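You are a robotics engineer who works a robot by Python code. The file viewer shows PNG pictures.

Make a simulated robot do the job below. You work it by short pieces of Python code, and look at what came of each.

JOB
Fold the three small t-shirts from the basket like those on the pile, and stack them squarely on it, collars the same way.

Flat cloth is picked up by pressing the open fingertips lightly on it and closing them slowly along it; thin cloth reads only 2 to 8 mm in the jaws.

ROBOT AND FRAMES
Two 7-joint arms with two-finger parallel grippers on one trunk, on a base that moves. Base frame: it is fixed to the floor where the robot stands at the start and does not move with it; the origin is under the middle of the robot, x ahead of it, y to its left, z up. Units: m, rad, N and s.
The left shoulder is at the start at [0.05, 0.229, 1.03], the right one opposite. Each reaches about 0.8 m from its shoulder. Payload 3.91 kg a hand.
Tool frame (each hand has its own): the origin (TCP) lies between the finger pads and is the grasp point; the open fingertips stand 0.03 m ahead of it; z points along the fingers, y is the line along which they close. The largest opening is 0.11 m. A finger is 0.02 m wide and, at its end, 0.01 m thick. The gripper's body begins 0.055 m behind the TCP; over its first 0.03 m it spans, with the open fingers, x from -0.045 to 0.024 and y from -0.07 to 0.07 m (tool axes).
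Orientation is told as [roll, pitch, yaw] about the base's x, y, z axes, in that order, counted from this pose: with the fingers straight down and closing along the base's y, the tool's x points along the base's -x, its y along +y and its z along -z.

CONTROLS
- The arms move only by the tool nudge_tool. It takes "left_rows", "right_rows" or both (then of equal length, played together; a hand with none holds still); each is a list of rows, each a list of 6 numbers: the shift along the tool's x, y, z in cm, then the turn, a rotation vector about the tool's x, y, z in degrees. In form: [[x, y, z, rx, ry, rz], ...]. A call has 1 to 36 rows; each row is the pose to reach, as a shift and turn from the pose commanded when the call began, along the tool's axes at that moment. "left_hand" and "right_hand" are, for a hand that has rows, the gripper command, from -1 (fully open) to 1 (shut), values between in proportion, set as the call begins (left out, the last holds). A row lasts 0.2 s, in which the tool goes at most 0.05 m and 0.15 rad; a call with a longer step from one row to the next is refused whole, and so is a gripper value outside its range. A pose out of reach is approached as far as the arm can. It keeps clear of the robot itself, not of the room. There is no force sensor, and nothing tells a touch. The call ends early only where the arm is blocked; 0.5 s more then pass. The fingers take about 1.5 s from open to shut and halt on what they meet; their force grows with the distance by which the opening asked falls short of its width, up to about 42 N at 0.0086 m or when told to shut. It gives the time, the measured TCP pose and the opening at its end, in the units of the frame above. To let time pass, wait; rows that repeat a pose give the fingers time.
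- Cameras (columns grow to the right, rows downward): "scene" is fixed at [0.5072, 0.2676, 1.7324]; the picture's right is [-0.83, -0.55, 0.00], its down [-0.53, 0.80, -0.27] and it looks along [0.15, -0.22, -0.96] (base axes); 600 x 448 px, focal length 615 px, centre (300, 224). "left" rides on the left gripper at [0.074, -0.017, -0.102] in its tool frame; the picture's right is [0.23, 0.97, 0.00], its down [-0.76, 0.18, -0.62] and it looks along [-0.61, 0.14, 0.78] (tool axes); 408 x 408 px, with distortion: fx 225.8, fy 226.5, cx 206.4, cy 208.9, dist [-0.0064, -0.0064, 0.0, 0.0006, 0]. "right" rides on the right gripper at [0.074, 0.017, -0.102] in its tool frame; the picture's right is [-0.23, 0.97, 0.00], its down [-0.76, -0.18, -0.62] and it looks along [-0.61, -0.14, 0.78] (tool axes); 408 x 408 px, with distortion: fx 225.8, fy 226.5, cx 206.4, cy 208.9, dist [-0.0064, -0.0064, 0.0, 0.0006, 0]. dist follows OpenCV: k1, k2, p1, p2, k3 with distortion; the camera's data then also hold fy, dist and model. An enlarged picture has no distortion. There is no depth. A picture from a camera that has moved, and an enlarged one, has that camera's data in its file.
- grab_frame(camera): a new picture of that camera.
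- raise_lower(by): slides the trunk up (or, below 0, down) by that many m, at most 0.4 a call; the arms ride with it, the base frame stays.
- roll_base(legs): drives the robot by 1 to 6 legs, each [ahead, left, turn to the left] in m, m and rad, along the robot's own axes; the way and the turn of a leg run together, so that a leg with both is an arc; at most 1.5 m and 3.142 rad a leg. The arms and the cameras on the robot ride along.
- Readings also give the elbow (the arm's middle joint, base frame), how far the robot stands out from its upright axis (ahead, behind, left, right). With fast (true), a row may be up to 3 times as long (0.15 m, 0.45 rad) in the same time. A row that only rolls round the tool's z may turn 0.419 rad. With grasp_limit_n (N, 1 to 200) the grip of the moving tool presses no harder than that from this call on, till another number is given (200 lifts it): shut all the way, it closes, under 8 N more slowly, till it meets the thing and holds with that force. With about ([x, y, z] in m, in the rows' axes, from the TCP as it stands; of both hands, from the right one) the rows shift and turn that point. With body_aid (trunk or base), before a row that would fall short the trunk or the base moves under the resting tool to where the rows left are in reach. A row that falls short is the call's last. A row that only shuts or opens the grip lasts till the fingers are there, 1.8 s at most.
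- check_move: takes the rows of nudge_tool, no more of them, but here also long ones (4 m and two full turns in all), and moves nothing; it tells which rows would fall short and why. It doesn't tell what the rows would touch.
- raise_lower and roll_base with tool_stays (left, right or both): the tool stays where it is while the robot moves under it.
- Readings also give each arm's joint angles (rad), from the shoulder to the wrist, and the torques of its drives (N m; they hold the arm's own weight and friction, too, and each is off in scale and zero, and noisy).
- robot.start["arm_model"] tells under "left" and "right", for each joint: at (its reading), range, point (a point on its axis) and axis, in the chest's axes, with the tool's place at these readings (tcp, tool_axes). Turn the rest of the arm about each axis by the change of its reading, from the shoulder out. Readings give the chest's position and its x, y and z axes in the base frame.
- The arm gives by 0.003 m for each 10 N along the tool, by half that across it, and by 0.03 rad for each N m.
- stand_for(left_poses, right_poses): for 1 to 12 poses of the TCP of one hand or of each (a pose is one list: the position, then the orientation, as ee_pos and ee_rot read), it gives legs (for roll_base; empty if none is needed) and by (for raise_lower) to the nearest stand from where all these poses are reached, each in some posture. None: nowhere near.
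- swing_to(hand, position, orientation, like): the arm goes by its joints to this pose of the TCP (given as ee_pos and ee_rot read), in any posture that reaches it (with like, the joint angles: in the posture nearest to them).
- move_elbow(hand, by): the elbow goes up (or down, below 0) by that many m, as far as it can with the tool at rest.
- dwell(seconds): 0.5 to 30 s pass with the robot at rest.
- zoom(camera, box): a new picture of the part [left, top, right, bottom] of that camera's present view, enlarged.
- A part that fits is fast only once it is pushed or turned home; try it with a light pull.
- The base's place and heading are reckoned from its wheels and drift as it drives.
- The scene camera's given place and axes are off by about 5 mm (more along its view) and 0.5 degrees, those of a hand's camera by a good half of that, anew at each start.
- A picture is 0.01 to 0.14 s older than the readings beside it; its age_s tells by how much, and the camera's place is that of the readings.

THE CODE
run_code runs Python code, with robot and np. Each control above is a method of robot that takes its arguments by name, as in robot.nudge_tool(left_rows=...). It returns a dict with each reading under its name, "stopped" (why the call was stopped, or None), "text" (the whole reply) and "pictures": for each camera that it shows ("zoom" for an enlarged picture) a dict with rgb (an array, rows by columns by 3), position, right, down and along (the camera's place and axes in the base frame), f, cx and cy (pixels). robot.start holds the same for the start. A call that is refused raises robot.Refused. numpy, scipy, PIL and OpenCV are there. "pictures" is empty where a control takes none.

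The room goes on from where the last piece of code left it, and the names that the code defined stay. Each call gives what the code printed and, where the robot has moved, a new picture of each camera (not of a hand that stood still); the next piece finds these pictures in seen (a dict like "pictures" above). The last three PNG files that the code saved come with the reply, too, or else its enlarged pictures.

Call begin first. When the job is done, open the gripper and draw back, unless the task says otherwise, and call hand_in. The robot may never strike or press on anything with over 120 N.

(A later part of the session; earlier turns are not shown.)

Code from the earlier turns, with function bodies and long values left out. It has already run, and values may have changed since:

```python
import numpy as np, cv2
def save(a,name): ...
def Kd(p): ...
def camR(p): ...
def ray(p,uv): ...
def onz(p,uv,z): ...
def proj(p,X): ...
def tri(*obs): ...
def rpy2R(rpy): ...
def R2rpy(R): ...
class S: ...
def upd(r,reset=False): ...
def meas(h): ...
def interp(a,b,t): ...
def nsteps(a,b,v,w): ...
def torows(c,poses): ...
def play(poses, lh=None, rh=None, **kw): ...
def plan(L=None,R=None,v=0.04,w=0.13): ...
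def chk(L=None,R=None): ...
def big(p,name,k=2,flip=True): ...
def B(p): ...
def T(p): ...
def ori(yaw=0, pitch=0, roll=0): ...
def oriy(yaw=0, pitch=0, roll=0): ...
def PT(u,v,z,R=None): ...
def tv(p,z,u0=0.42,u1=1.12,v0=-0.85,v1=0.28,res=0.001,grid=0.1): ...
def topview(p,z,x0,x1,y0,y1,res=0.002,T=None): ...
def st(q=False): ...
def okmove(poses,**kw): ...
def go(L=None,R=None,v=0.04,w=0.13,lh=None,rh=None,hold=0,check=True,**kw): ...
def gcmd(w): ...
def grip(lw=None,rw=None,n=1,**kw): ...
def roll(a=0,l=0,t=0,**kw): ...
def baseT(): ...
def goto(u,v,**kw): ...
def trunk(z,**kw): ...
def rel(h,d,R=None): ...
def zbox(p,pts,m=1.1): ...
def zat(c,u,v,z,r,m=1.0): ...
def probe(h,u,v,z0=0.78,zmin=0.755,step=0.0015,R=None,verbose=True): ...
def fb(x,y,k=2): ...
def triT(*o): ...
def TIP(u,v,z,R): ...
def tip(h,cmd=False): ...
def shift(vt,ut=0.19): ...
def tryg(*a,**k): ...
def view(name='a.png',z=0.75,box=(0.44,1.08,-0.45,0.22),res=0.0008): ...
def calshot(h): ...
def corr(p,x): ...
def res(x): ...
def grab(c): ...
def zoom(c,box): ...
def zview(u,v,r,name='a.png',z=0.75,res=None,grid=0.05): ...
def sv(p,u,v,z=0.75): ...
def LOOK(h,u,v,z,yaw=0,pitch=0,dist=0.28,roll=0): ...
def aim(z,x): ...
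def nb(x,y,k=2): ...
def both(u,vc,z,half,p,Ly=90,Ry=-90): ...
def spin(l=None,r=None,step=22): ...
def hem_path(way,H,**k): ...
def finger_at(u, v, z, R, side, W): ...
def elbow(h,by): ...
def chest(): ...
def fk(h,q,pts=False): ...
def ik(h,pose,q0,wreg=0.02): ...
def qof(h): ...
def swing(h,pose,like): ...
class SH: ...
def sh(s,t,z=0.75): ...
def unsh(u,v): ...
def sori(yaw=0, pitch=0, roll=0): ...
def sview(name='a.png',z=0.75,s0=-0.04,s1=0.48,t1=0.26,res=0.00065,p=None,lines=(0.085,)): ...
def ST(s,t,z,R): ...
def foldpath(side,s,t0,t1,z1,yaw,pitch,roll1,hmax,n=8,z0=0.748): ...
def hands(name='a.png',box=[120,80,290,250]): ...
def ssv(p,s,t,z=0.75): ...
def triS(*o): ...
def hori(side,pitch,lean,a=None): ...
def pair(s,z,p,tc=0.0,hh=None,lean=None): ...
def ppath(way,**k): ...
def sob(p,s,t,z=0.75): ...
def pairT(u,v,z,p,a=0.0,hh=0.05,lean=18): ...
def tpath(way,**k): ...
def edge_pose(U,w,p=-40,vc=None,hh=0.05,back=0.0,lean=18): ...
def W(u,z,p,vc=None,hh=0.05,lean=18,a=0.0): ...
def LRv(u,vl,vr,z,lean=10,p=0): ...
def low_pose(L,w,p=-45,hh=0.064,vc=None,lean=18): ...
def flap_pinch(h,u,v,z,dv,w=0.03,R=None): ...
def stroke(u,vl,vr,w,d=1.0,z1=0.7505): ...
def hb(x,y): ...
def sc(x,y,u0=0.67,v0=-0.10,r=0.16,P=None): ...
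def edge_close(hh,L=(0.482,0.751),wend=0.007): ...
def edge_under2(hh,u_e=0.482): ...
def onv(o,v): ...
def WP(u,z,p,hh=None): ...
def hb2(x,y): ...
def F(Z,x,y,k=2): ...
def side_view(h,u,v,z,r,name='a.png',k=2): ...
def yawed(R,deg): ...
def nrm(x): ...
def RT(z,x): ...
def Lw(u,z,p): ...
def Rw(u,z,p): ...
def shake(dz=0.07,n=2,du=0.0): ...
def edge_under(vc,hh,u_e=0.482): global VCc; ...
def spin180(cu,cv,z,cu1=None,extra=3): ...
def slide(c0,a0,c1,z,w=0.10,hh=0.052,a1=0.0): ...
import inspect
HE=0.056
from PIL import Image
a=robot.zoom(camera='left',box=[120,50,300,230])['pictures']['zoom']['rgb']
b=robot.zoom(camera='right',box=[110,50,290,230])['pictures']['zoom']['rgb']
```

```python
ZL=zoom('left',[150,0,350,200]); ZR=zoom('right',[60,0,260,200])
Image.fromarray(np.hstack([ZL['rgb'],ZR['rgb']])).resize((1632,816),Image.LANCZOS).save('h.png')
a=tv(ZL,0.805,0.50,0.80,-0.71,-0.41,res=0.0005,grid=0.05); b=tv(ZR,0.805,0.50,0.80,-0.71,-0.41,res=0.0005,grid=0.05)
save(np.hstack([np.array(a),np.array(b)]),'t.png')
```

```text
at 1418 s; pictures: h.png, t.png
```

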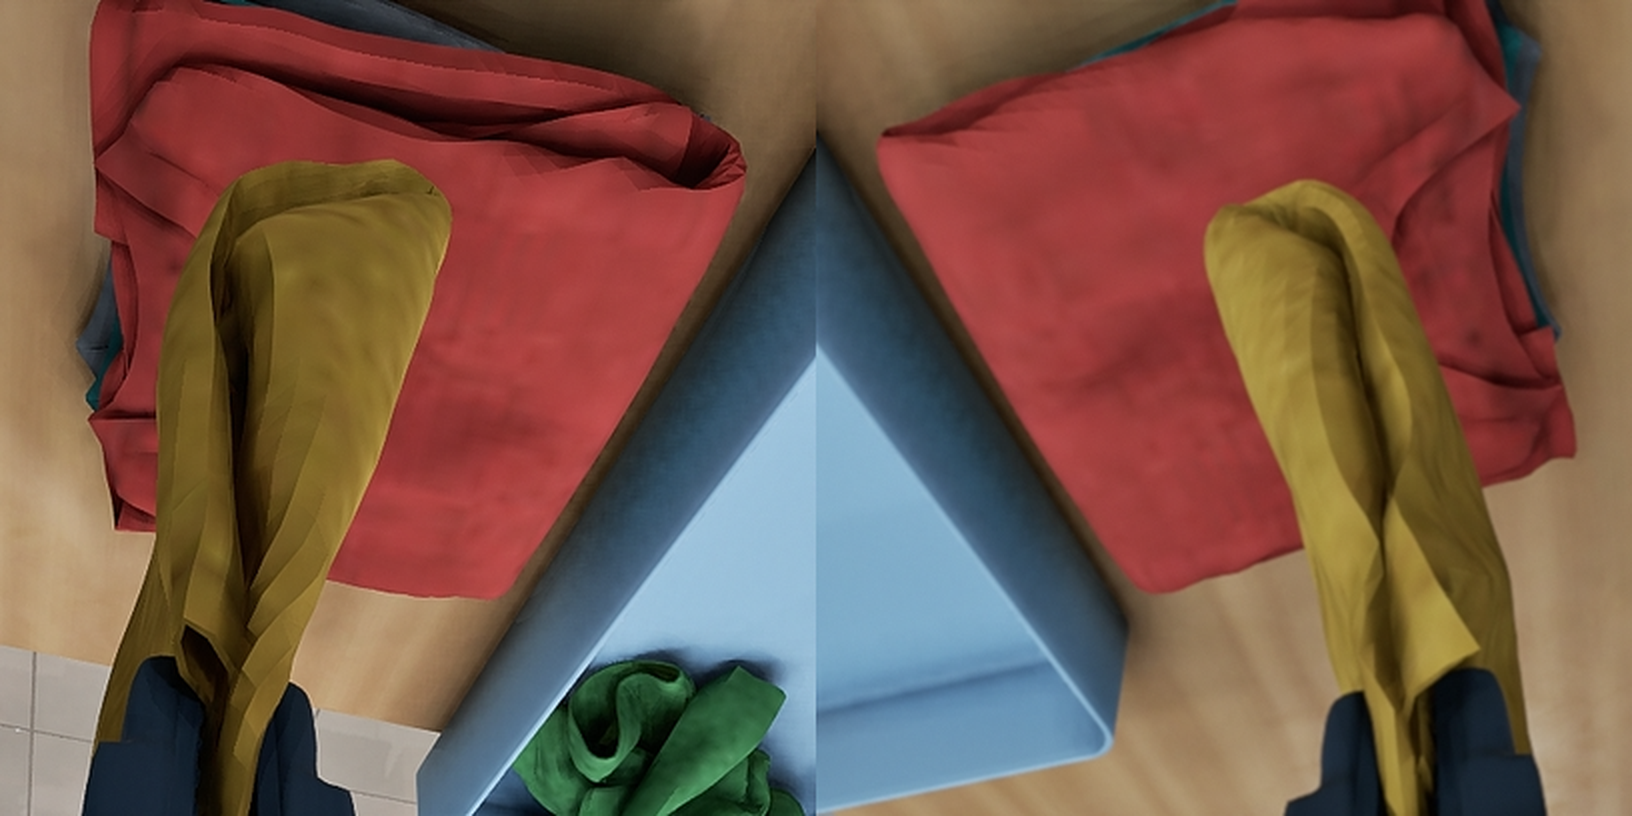

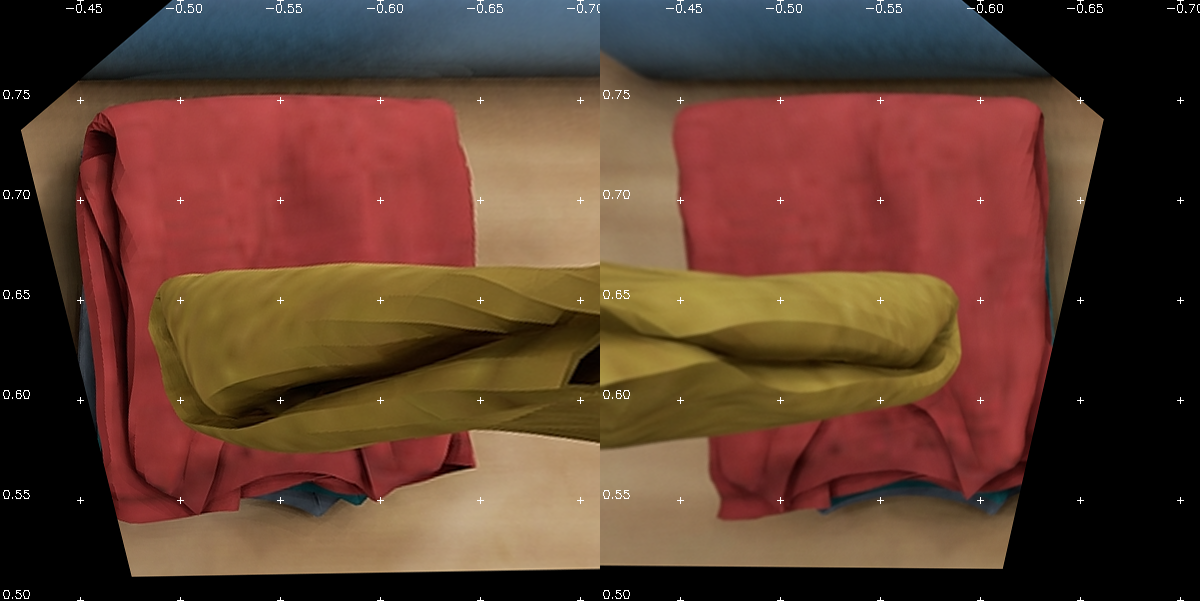

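```python
for q in [(230,180),(335,165),(445,200),(1210,230),(1290,185),(1375,215)]:
    p,uv=hb(*q); print(q,np.round(onz(p,uv,0.885),3))
AP=np.radians(1.9); VP=-0.548
def WP(u,z,p,hh=None): return (u,VP+(u-0.65)*np.tan(AP),z,p,AP,HE if hh is None else hh,18)
tpath([WP(0.68,1.045,0),WP(0.742,1.03,0),WP(0.744,1.0,0)],v=0.015,hold=3)
print(tip('left'),tip('right'))
ZL=zoom('left',[120,0,320,200]); ZR=zoom('right',[90,0,290,200])
Image.fromarray(np.hstack([ZL['rgb'],ZR['rgb']])).resize((1632,816),Image.LANCZOS).save('h.png')
Z=zat('scene',0.70,-0.52,0.83,0.12); save(Z['rgb'],'s.png')
```

```text
(230, 180) [ 0.72  -0.223  0.885]
(335, 165) [ 0.739 -0.205  0.885]
(445, 200) [ 0.766 -0.195  0.885]
(1210, 230) [ 0.821 -0.332  0.885]
(1290, 185) [ 0.801 -0.345  0.885]
(1375, 215) [ 0.779 -0.341  0.885]
[ 0.7399 -0.4882  1.0021] [ 0.7459 -0.6     1.001 ]
at 1422 s; pictures: scene, right, left, h.png, s.png
```

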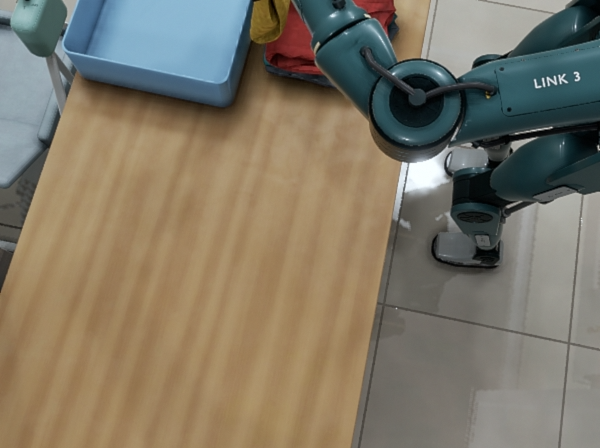

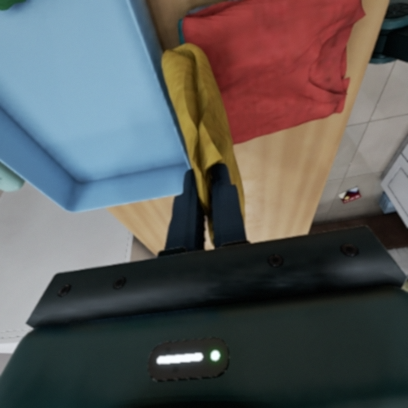

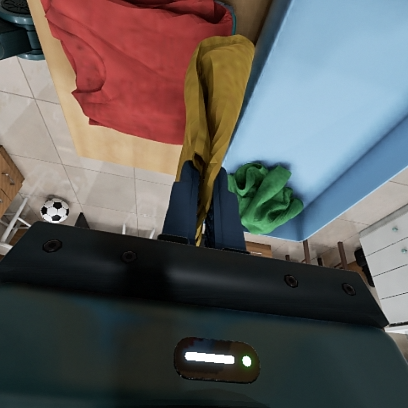

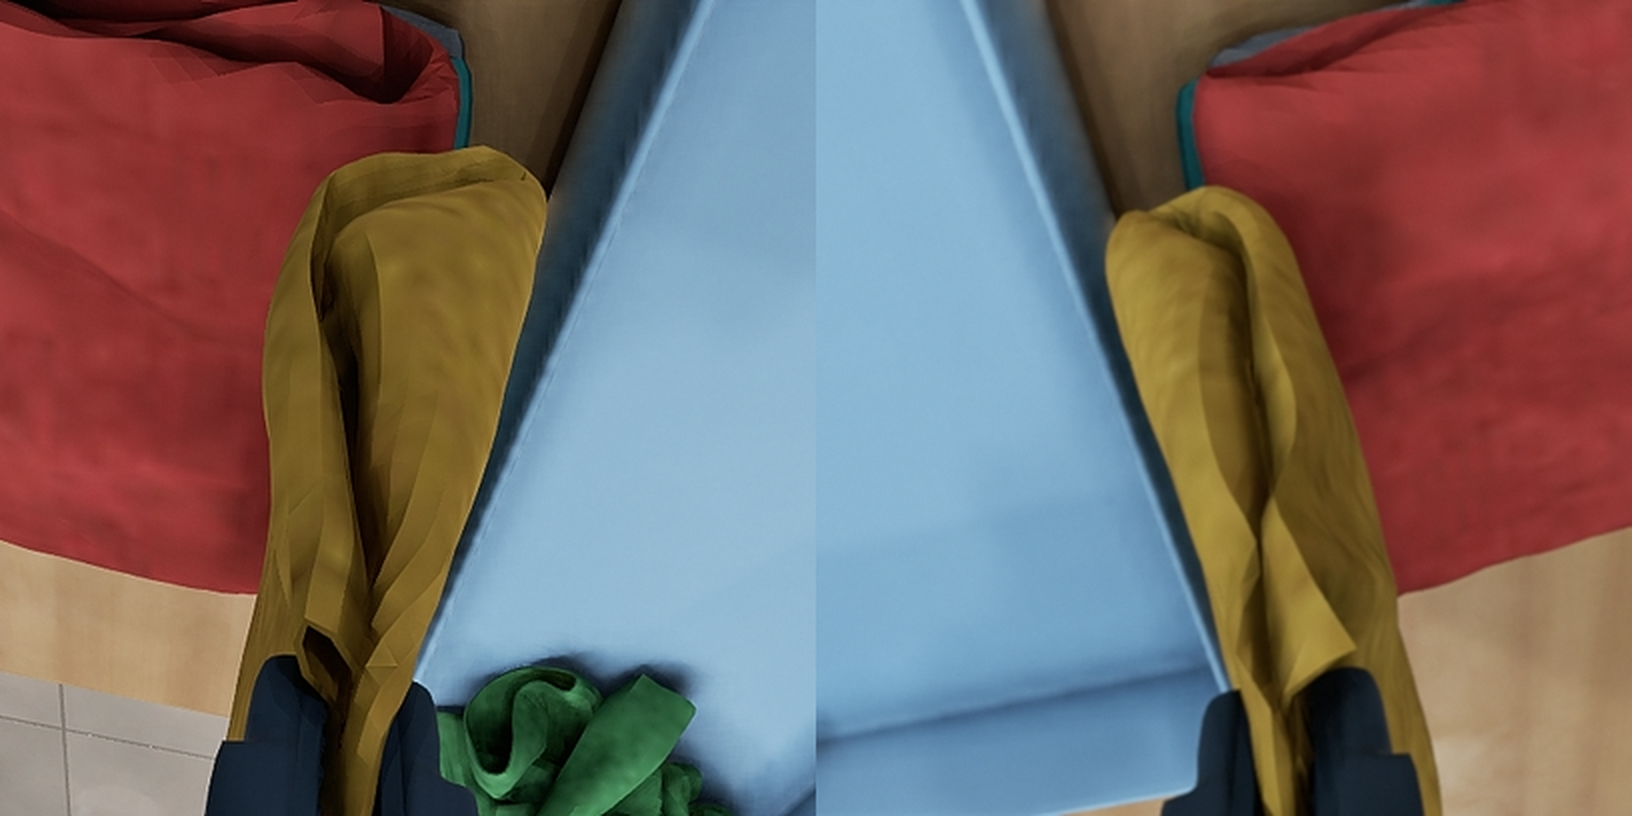

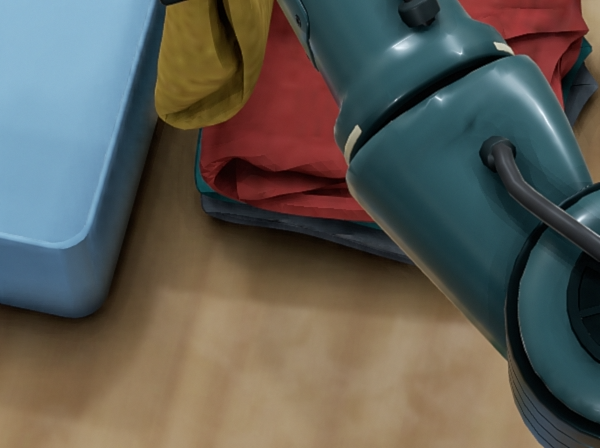

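```python
for z in (0.825,0.84,0.855):
    print(z,[np.round(T(onz(*hb(*q),z)),3).tolist() for q in [(330,175),(400,152),(490,147),(545,195),(1110,230),(1160,205),(1210,186),(1270,215)]])
print('red',[np.round(T(onz(*hb(*q),0.803)),3).tolist() for q in [(440,55),(400,100),(390,8),(1205,72),(1260,70)]])
print('scene',[np.round(T(onz(Z,q,z)),3).tolist() for q,z in [((158,112),0.84),((195,128),0.84),((240,110),0.84),((203,165),0.803),((215,195),0.795)]])
print(triT(hb(490,147),(Z,(175,127))))
```

```text
0.825 [[0.719, -0.479, 0.825], [0.736, -0.47, 0.825], [0.757, -0.463, 0.825], [0.775, -0.469, 0.825], [0.781, -0.61, 0.825], [0.766, -0.612, 0.825], [0.752, -0.614, 0.825], [0.738, -0.604, 0.825]]
0.84 [[0.719, -0.474, 0.84], [0.735, -0.465, 0.84], [0.755, -0.458, 0.84], [0.772, -0.464, 0.84], [0.779, -0.615, 0.84], [0.764, -0.618, 0.84], [0.751, -0.619, 0.84], [0.738, -0.61, 0.84]]
0.855 [[0.719, -0.468, 0.855], [0.734, -0.46, 0.855], [0.753, -0.453, 0.855], [0.769, -0.459, 0.855], [0.776, -0.621, 0.855], [0.762, -0.623, 0.855], [0.75, -0.624, 0.855], [0.737, -0.615, 0.855]]
red [[0.741, -0.454, 0.803], [0.733, -0.466, 0.803], [0.726, -0.449, 0.803], [0.749, -0.631, 0.803], [0.734, -0.628, 0.803]]
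scene [[0.771, -0.466, 0.84], [0.749, -0.461, 0.84], [0.727, -0.477, 0.84], [0.746, -0.46, 0.803], [0.737, -0.448, 0.795]]
(array([ 0.7565, -0.4557,  0.8459]), [0.0021, 0.0021])
at 1422 s; pictures: none, as the robot has not moved
```

```python
VP=-0.549
tpath([WP(0.744,0.978,3),WP(0.722,0.962,3),WP(0.682,0.942,-5),WP(0.651,0.919,-14)],v=0.012,hold=2)
print(tip('left'),tip('right'))
ZL=zoom('left',[120,0,360,240]); ZR=zoom('right',[50,0,290,240])
Image.fromarray(np.hstack([ZL['rgb'],ZR['rgb']])).resize((1632,816),Image.LANCZOS).save('h.png')
Z=zat('scene',0.70,-0.52,0.83,0.12); save(Z['rgb'],'s.png')
```

```text
[ 0.6492 -0.4916  0.9196] [ 0.6517 -0.6046  0.9185]
at 1426 s; pictures: scene, right, left, h.png, s.png
```

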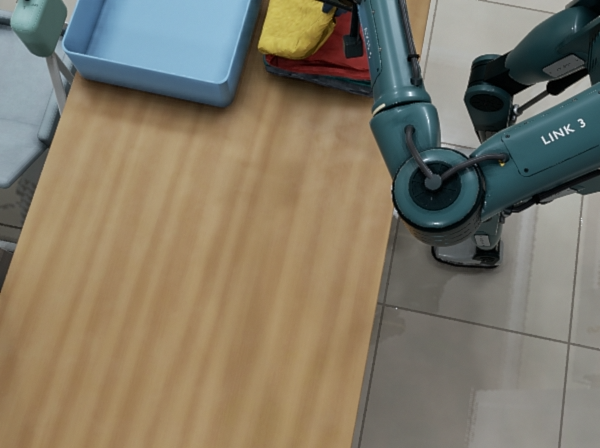

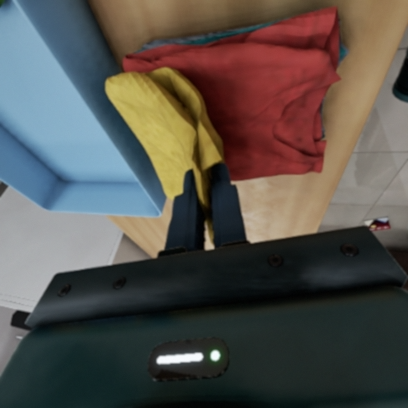

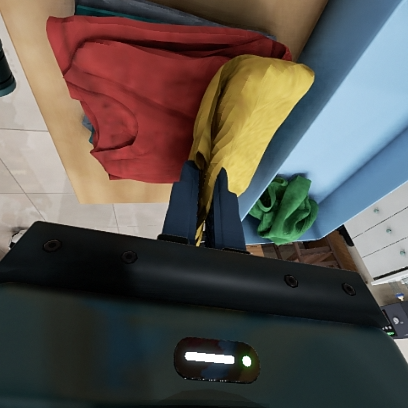

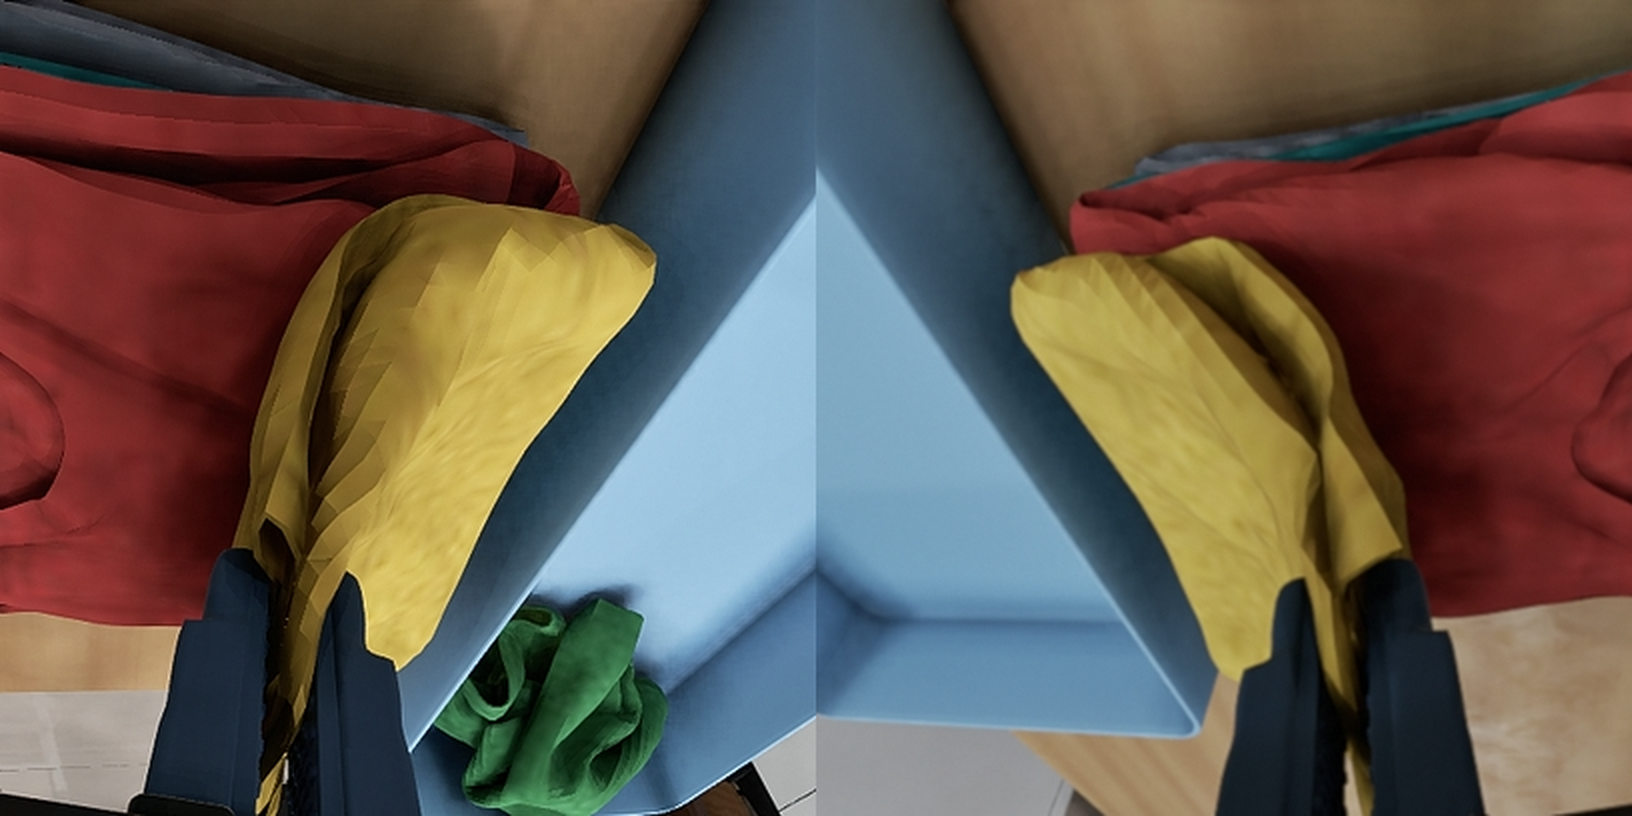

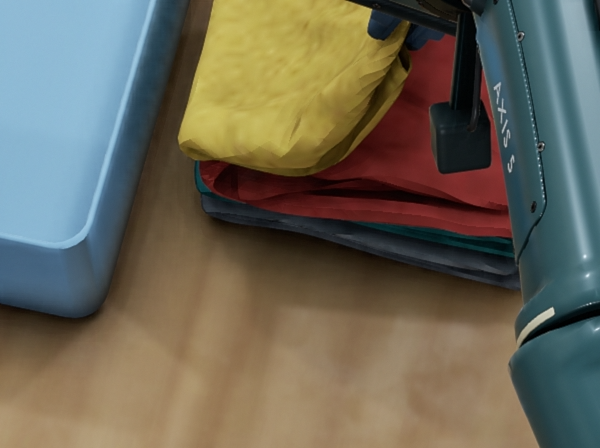

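```python
print(triT(hb(655,260),(Z,(179,143))))
print([np.round(T(onz(*hb(*q),0.825)),3).tolist() for q in [(655,260),(1013,285),(440,195),(1220,238)]])
tpath([WP(0.618,0.886,-27),WP(0.595,0.856,-37),WP(0.583,0.832,-43)],v=0.012,hold=2)
print(tip('left'),tip('right'))
ZL=zoom('left',[120,20,400,300]); ZR=zoom('right',[10,20,290,300])
Image.fromarray(np.hstack([ZL['rgb'],ZR['rgb']])).resize((1632,816),Image.LANCZOS).save('h.png')
Z=zat('scene',0.66,-0.52,0.83,0.13); save(Z['rgb'],'s.png')
```

```text
(array([ 0.7576, -0.4561,  0.8296]), [0.0004, 0.0004])
[[0.762, -0.458, 0.825], [0.762, -0.622, 0.825], [0.694, -0.454, 0.825], [0.698, -0.628, 0.825]]
[ 0.5795 -0.4954  0.8344] [ 0.585  -0.6072  0.8329]
at 1429 s; pictures: scene, right, left, h.png, s.png
```

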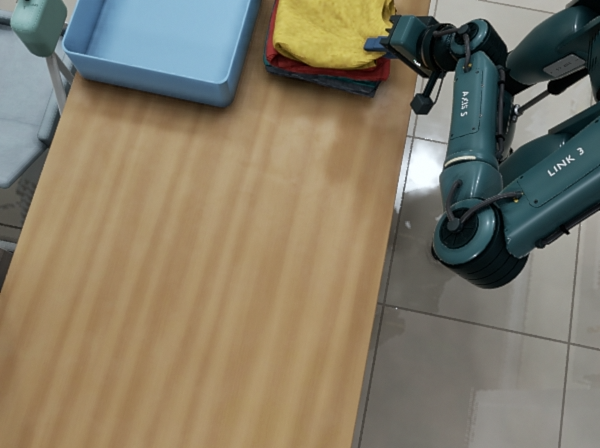

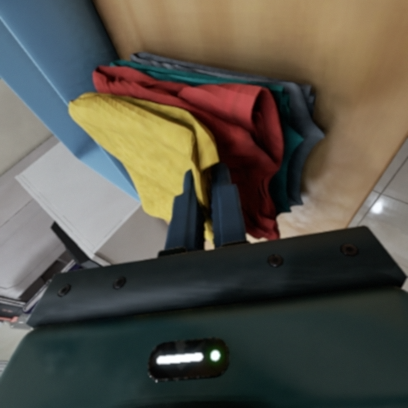

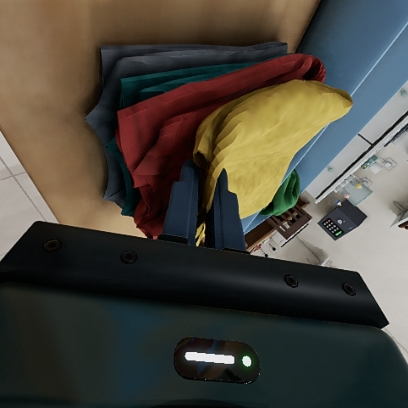

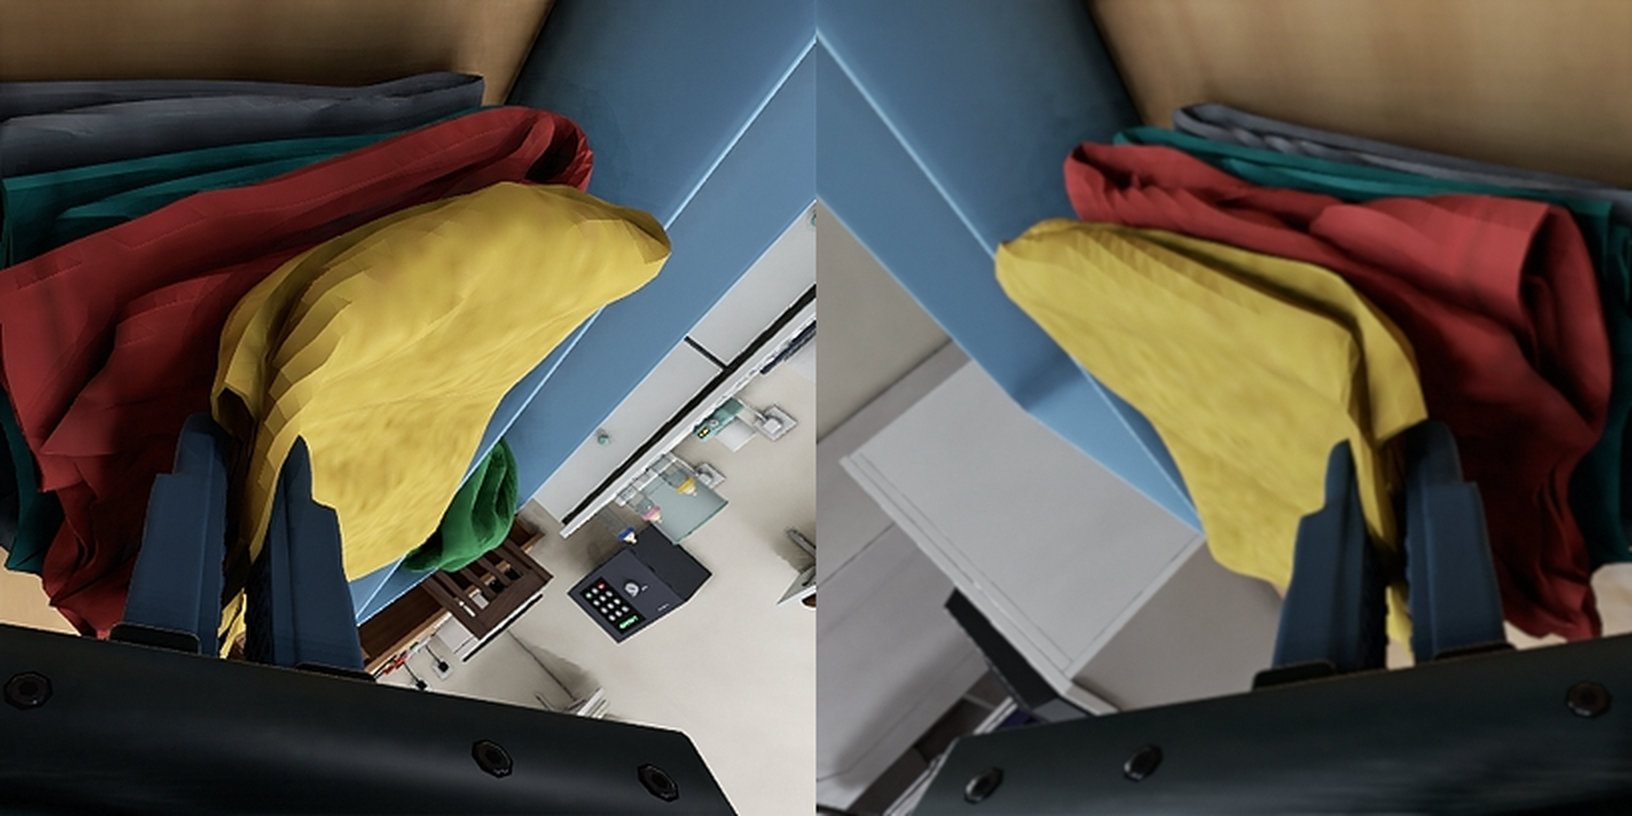

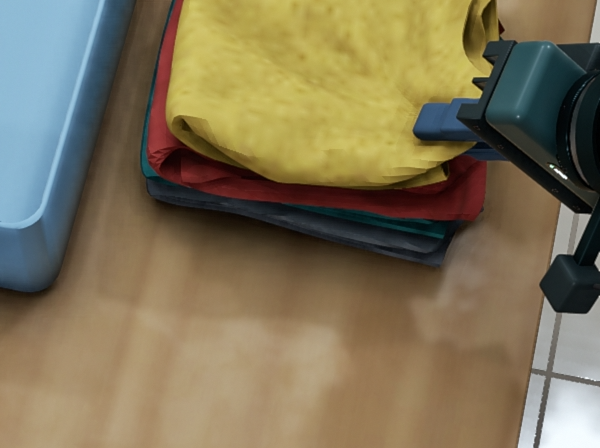

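```python
print('yellow',triT(hb(668,245),(Z,(168,122))))
print('red',triT(hb(592,155),(Z,(148,152))))
print('teal',[np.round(T(onz(Z,q,0.778)),3).tolist() for q in [(141,165),(150,80)]])
print('red',[np.round(T(onz(Z,q,0.80)),3).tolist() for q in [(148,150),(160,70),(175,0),(480,218)]])
print('yel',[np.round(T(onz(Z,q,0.828)),3).tolist() for q in [(167,120),(172,60),(184,0),(350,188),(447,180)]])
```

```text
yellow (array([ 0.7312, -0.4619,  0.8448]), [0.0031, 0.0031])
red (array([ 0.7462, -0.4607,  0.8036]), [0.0008, 0.0008])
teal [[0.753, -0.464, 0.778], [0.762, -0.525, 0.778]]
red [[0.747, -0.463, 0.8], [0.753, -0.52, 0.8], [0.755, -0.571, 0.8], [0.538, -0.462, 0.8]]
yel [[0.735, -0.47, 0.828], [0.742, -0.511, 0.828], [0.744, -0.553, 0.828], [0.618, -0.449, 0.828], [0.563, -0.467, 0.828]]
at 1429 s; pictures: none, as the robot has not moved
```

```python
tpath([WP(0.588,0.829,-43)],v=0.004,hold=1)
tpath([WP(0.588,0.831,-43)],v=0.004,lh=gcmd(0.024),rh=gcmd(0.024),hold=4)
print(S.last['left_grip_width'],S.last['right_grip_width'])
tpath([WP(0.568,0.835,-42),WP(0.538,0.836,-37),WP(0.512,0.839,-30),WP(0.515,0.885,-15)],v=0.01,hold=1)
tpath([WP(0.56,0.96,-5,0.07),WP(0.62,1.02,0,0.075)],v=0.03,hold=2,lh=gcmd(0.1),rh=gcmd(0.1),grasp_limit_n=200)
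ZL=zoom('left',[110,0,370,260]); ZR=zoom('right',[40,0,300,260])
a=tv(ZL,0.83,0.50,0.80,-0.71,-0.41,res=0.0005,grid=0.05); b=tv(ZR,0.83,0.50,0.80,-0.71,-0.41,res=0.0005,grid=0.05)
save(np.hstack([np.array(a),np.array(b)]),'t.png')
Image.fromarray(np.hstack([ZL['rgb'],ZR['rgb']])).resize((1632,816),Image.LANCZOS).save('h.png')
```

```text
0.0235 0.0239
at 1436 s; pictures: scene, right, left, t.png, h.png
```

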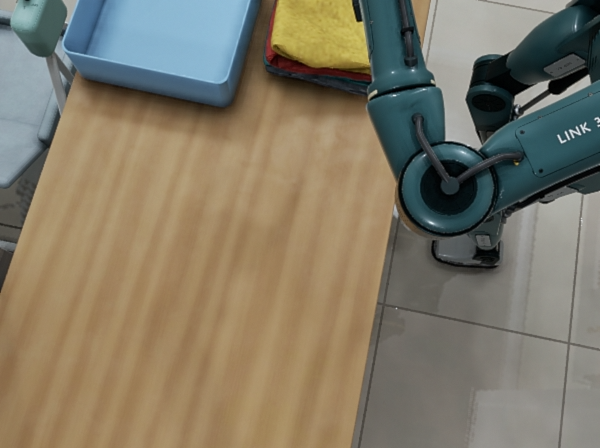

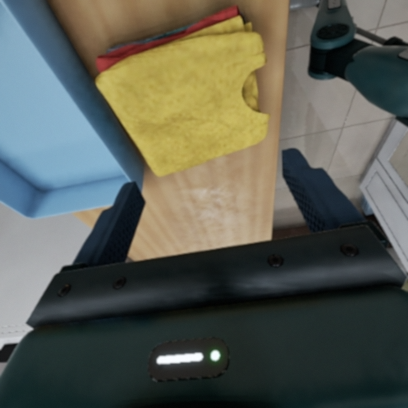

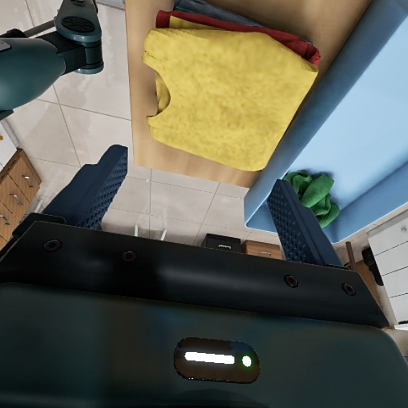

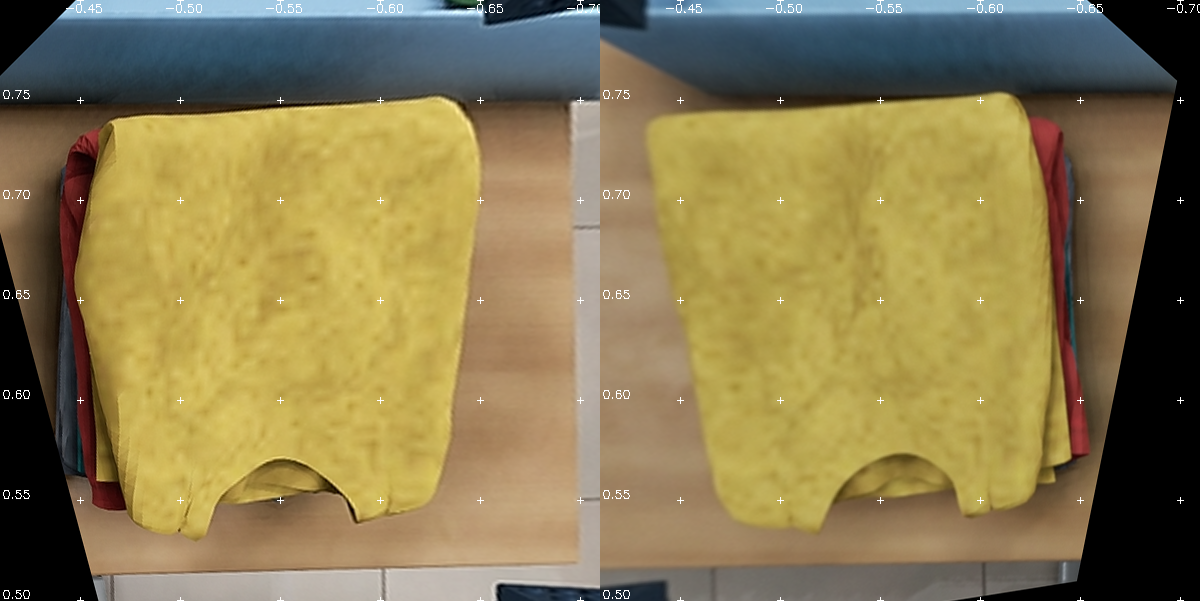

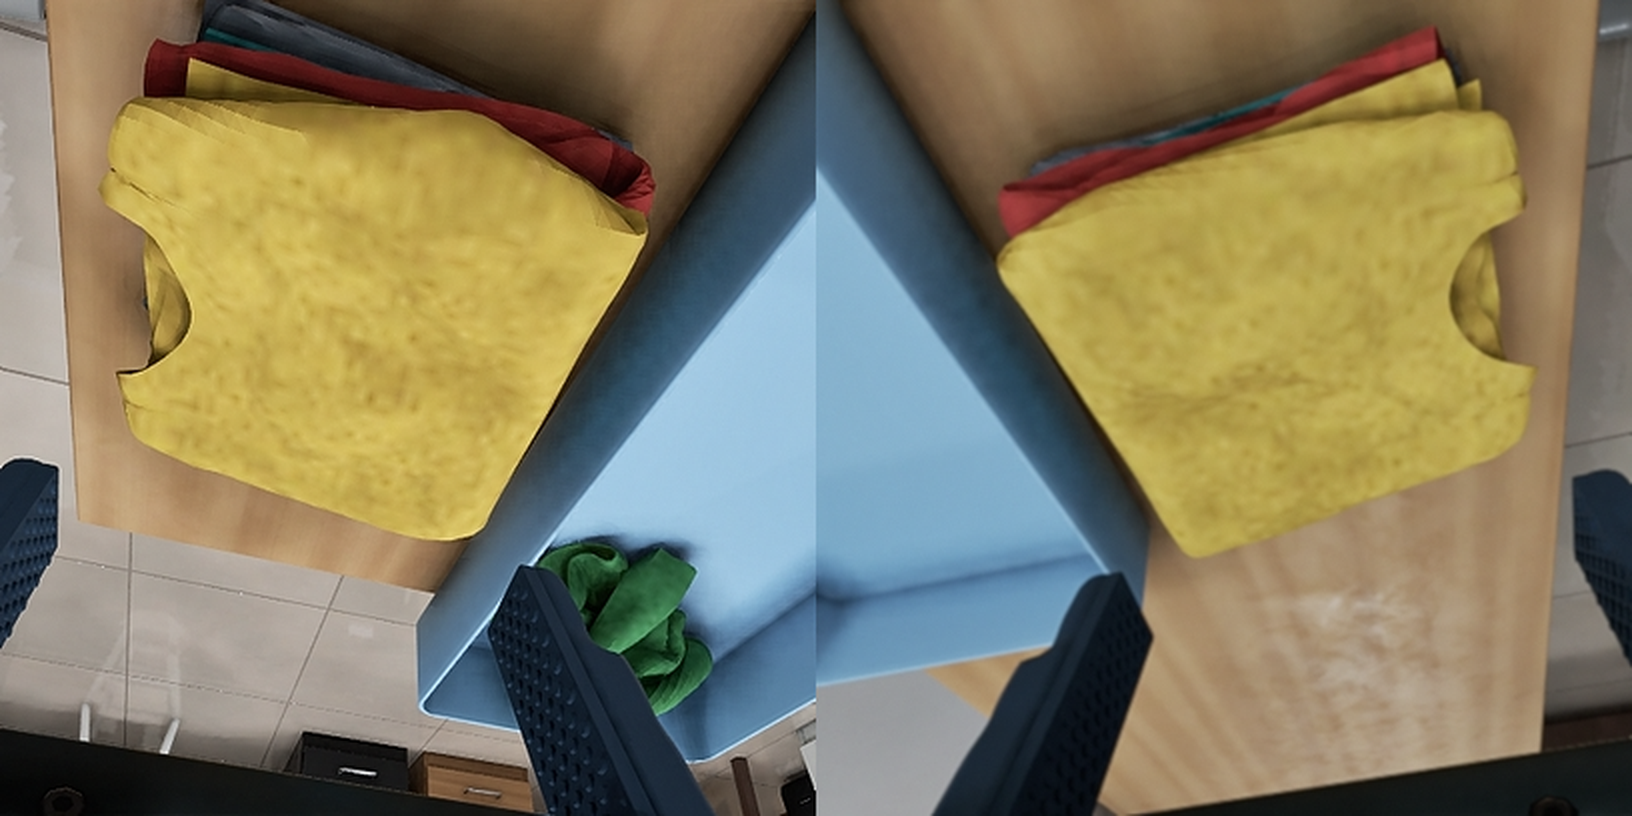

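```python
print('yel',triT(hb(643,232),hb(1195,555)),triT(hb(480,535),hb(1000,262)),triT(hb(103,190),hb(1533,368)),triT(hb(118,373),hb(1525,208)))
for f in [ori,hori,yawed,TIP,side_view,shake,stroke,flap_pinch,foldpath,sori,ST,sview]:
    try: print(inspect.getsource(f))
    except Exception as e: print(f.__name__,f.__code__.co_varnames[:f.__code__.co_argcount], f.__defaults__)
print(S.last.keys())
```

```text
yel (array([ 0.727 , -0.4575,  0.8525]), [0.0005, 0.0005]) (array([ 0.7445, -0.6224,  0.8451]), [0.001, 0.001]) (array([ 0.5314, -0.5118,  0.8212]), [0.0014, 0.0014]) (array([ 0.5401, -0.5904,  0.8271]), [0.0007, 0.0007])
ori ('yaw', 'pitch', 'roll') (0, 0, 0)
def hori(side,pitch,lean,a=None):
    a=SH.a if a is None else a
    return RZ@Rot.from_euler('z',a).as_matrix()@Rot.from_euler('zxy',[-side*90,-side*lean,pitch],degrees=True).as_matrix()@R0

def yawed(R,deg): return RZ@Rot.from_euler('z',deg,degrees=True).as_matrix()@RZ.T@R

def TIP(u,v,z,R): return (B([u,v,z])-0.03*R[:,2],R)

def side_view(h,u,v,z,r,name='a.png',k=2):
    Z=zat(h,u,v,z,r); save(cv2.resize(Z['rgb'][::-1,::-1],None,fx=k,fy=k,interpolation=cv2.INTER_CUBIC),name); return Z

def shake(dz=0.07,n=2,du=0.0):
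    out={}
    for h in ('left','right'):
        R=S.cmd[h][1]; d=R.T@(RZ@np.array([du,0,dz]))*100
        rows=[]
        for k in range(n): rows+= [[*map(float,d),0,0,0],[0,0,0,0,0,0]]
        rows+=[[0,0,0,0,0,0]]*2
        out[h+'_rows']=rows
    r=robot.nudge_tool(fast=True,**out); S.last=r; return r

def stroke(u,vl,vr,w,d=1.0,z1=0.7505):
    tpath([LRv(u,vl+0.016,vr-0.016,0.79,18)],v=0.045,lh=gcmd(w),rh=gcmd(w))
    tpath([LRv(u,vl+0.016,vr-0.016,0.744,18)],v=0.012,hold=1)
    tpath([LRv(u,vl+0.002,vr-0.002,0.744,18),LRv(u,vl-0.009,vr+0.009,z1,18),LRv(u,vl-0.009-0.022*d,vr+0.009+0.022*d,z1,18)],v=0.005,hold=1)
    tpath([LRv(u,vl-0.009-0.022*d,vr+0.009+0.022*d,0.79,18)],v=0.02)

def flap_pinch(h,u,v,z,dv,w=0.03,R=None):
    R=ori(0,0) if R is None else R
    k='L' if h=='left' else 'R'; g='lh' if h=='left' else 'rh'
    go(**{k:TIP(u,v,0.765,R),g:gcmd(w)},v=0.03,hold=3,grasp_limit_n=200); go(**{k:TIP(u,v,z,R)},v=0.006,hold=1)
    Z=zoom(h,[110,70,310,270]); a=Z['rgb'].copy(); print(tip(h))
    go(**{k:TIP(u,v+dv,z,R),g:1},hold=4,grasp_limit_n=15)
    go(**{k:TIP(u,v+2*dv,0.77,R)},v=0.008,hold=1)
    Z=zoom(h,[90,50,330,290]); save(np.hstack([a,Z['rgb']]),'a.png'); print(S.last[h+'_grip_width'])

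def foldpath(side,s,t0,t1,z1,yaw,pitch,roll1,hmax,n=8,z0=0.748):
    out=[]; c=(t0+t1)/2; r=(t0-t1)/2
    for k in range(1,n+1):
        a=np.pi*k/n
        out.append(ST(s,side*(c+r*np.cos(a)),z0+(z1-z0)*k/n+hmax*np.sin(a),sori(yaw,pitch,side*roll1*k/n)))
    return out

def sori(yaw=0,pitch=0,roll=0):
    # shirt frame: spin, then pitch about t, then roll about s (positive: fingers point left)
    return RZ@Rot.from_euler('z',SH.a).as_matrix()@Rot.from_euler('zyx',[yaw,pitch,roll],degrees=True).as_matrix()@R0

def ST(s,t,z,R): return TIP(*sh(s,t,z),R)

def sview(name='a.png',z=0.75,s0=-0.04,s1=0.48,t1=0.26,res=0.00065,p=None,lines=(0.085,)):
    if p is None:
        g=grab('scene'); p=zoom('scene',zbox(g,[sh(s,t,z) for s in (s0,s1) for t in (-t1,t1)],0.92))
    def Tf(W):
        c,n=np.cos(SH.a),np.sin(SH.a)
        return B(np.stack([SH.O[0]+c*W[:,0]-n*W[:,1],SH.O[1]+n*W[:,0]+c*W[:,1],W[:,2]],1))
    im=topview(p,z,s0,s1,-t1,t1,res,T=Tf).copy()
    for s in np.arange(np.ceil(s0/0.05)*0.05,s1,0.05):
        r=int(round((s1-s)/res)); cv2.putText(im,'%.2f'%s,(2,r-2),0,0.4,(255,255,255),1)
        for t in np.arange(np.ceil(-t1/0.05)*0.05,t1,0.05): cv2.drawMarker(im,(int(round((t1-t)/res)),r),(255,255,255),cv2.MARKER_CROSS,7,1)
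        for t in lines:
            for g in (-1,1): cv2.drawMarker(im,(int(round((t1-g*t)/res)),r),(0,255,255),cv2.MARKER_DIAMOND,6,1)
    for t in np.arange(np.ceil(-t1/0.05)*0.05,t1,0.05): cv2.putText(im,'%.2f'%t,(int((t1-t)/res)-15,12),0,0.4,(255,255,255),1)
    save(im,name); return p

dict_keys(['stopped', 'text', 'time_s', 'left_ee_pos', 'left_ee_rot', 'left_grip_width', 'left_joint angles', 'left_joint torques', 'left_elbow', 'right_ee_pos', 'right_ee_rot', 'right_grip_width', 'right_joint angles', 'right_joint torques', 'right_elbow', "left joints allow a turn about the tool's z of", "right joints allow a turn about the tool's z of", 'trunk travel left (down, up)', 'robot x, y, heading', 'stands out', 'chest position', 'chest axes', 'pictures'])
at 1436 s; pictures: none, as the robot has not moved
```

```python
print(S.last['chest position'],S.last['trunk travel left (down, up)'])
go(L=TIP(0.58,-0.36,1.02,hori(1,0,18,0)),R=[TIP(0.68,-0.70,1.02,ori(120,-10)),TIP(0.80,-0.76,1.0,ori(170,-20))],v=0.04,w=0.14,hold=1)
print(tip('left'),tip('right'))
Z=zat('right',0.92,-0.76,0.77,0.10); 
save(cv2.resize(Z['rgb'],None,fx=2,fy=2,interpolation=cv2.INTER_CUBIC),'a.png')
save(tv(Z,0.775,0.80,1.05,-0.87,-0.62,res=0.0003,grid=0.05),'t.png')
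```

```text
[0.3833, -0.4471, 1.2378] [-0.455, 0.048]
[ 0.5793 -0.3593  1.0214] [ 0.8003 -0.7607  1.0006]
at 1439 s; pictures: scene, right, left, a.png, t.png
```

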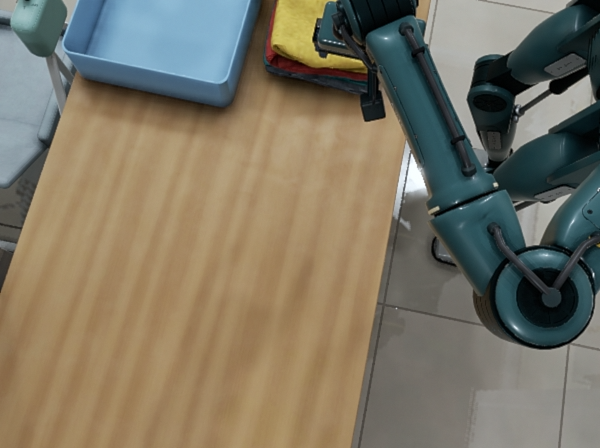

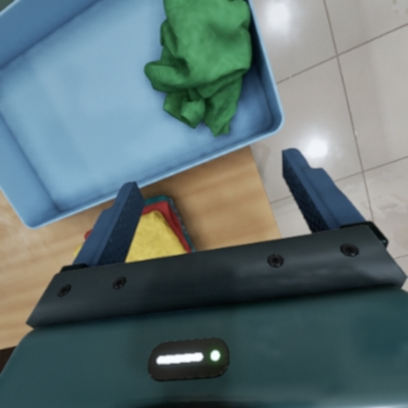

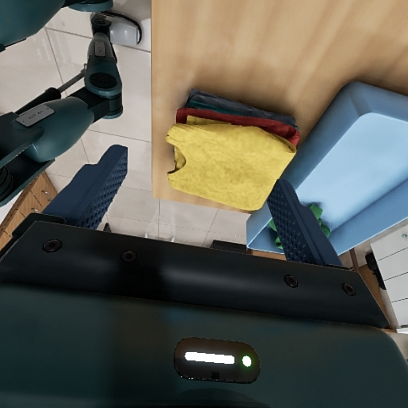

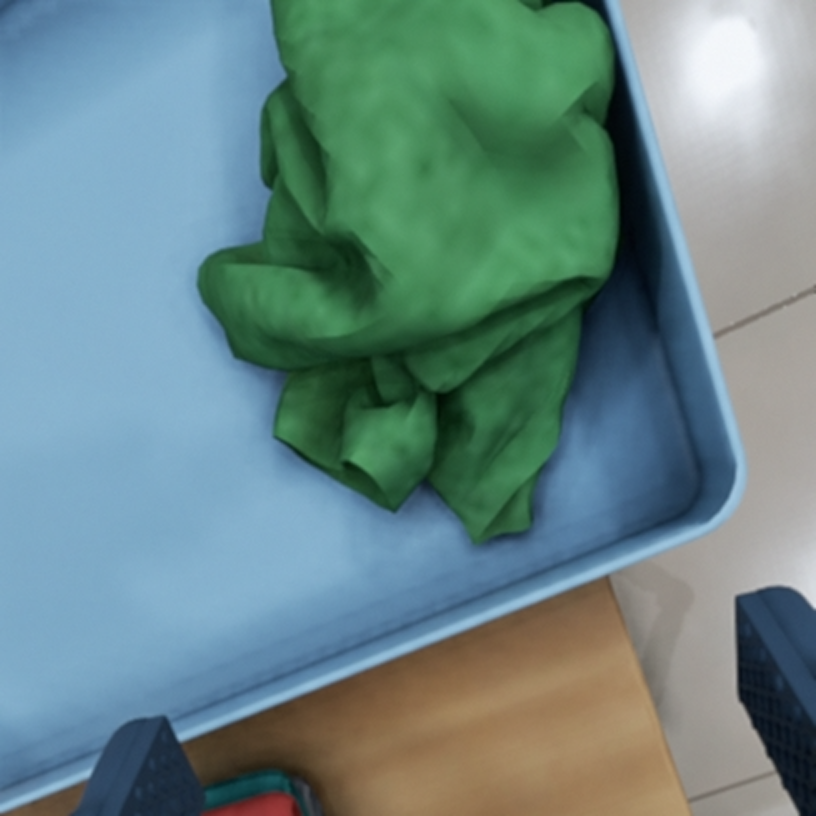

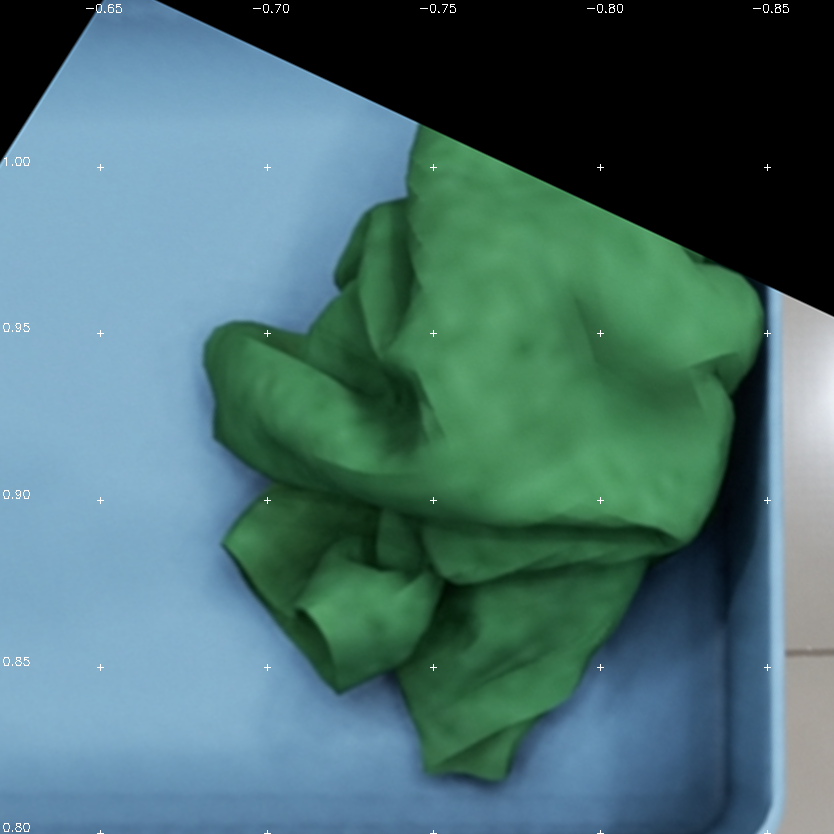

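```python
go(R=TIP(0.90,-0.76,0.97,ori(180,-32)),v=0.04,w=0.14,hold=1)
print(tip('right'))
Z2=zat('right',0.93,-0.76,0.77,0.11); 
save(cv2.resize(Z2['rgb'],None,fx=2,fy=2,interpolation=cv2.INTER_CUBIC),'a.png')
save(tv(Z2,0.775,0.80,1.08,-0.89,-0.61,res=0.0003,grid=0.05),'t.png')
```

```text
[ 0.8988 -0.7602  0.9711]
at 1440 s; pictures: scene, right, a.png, t.png
```

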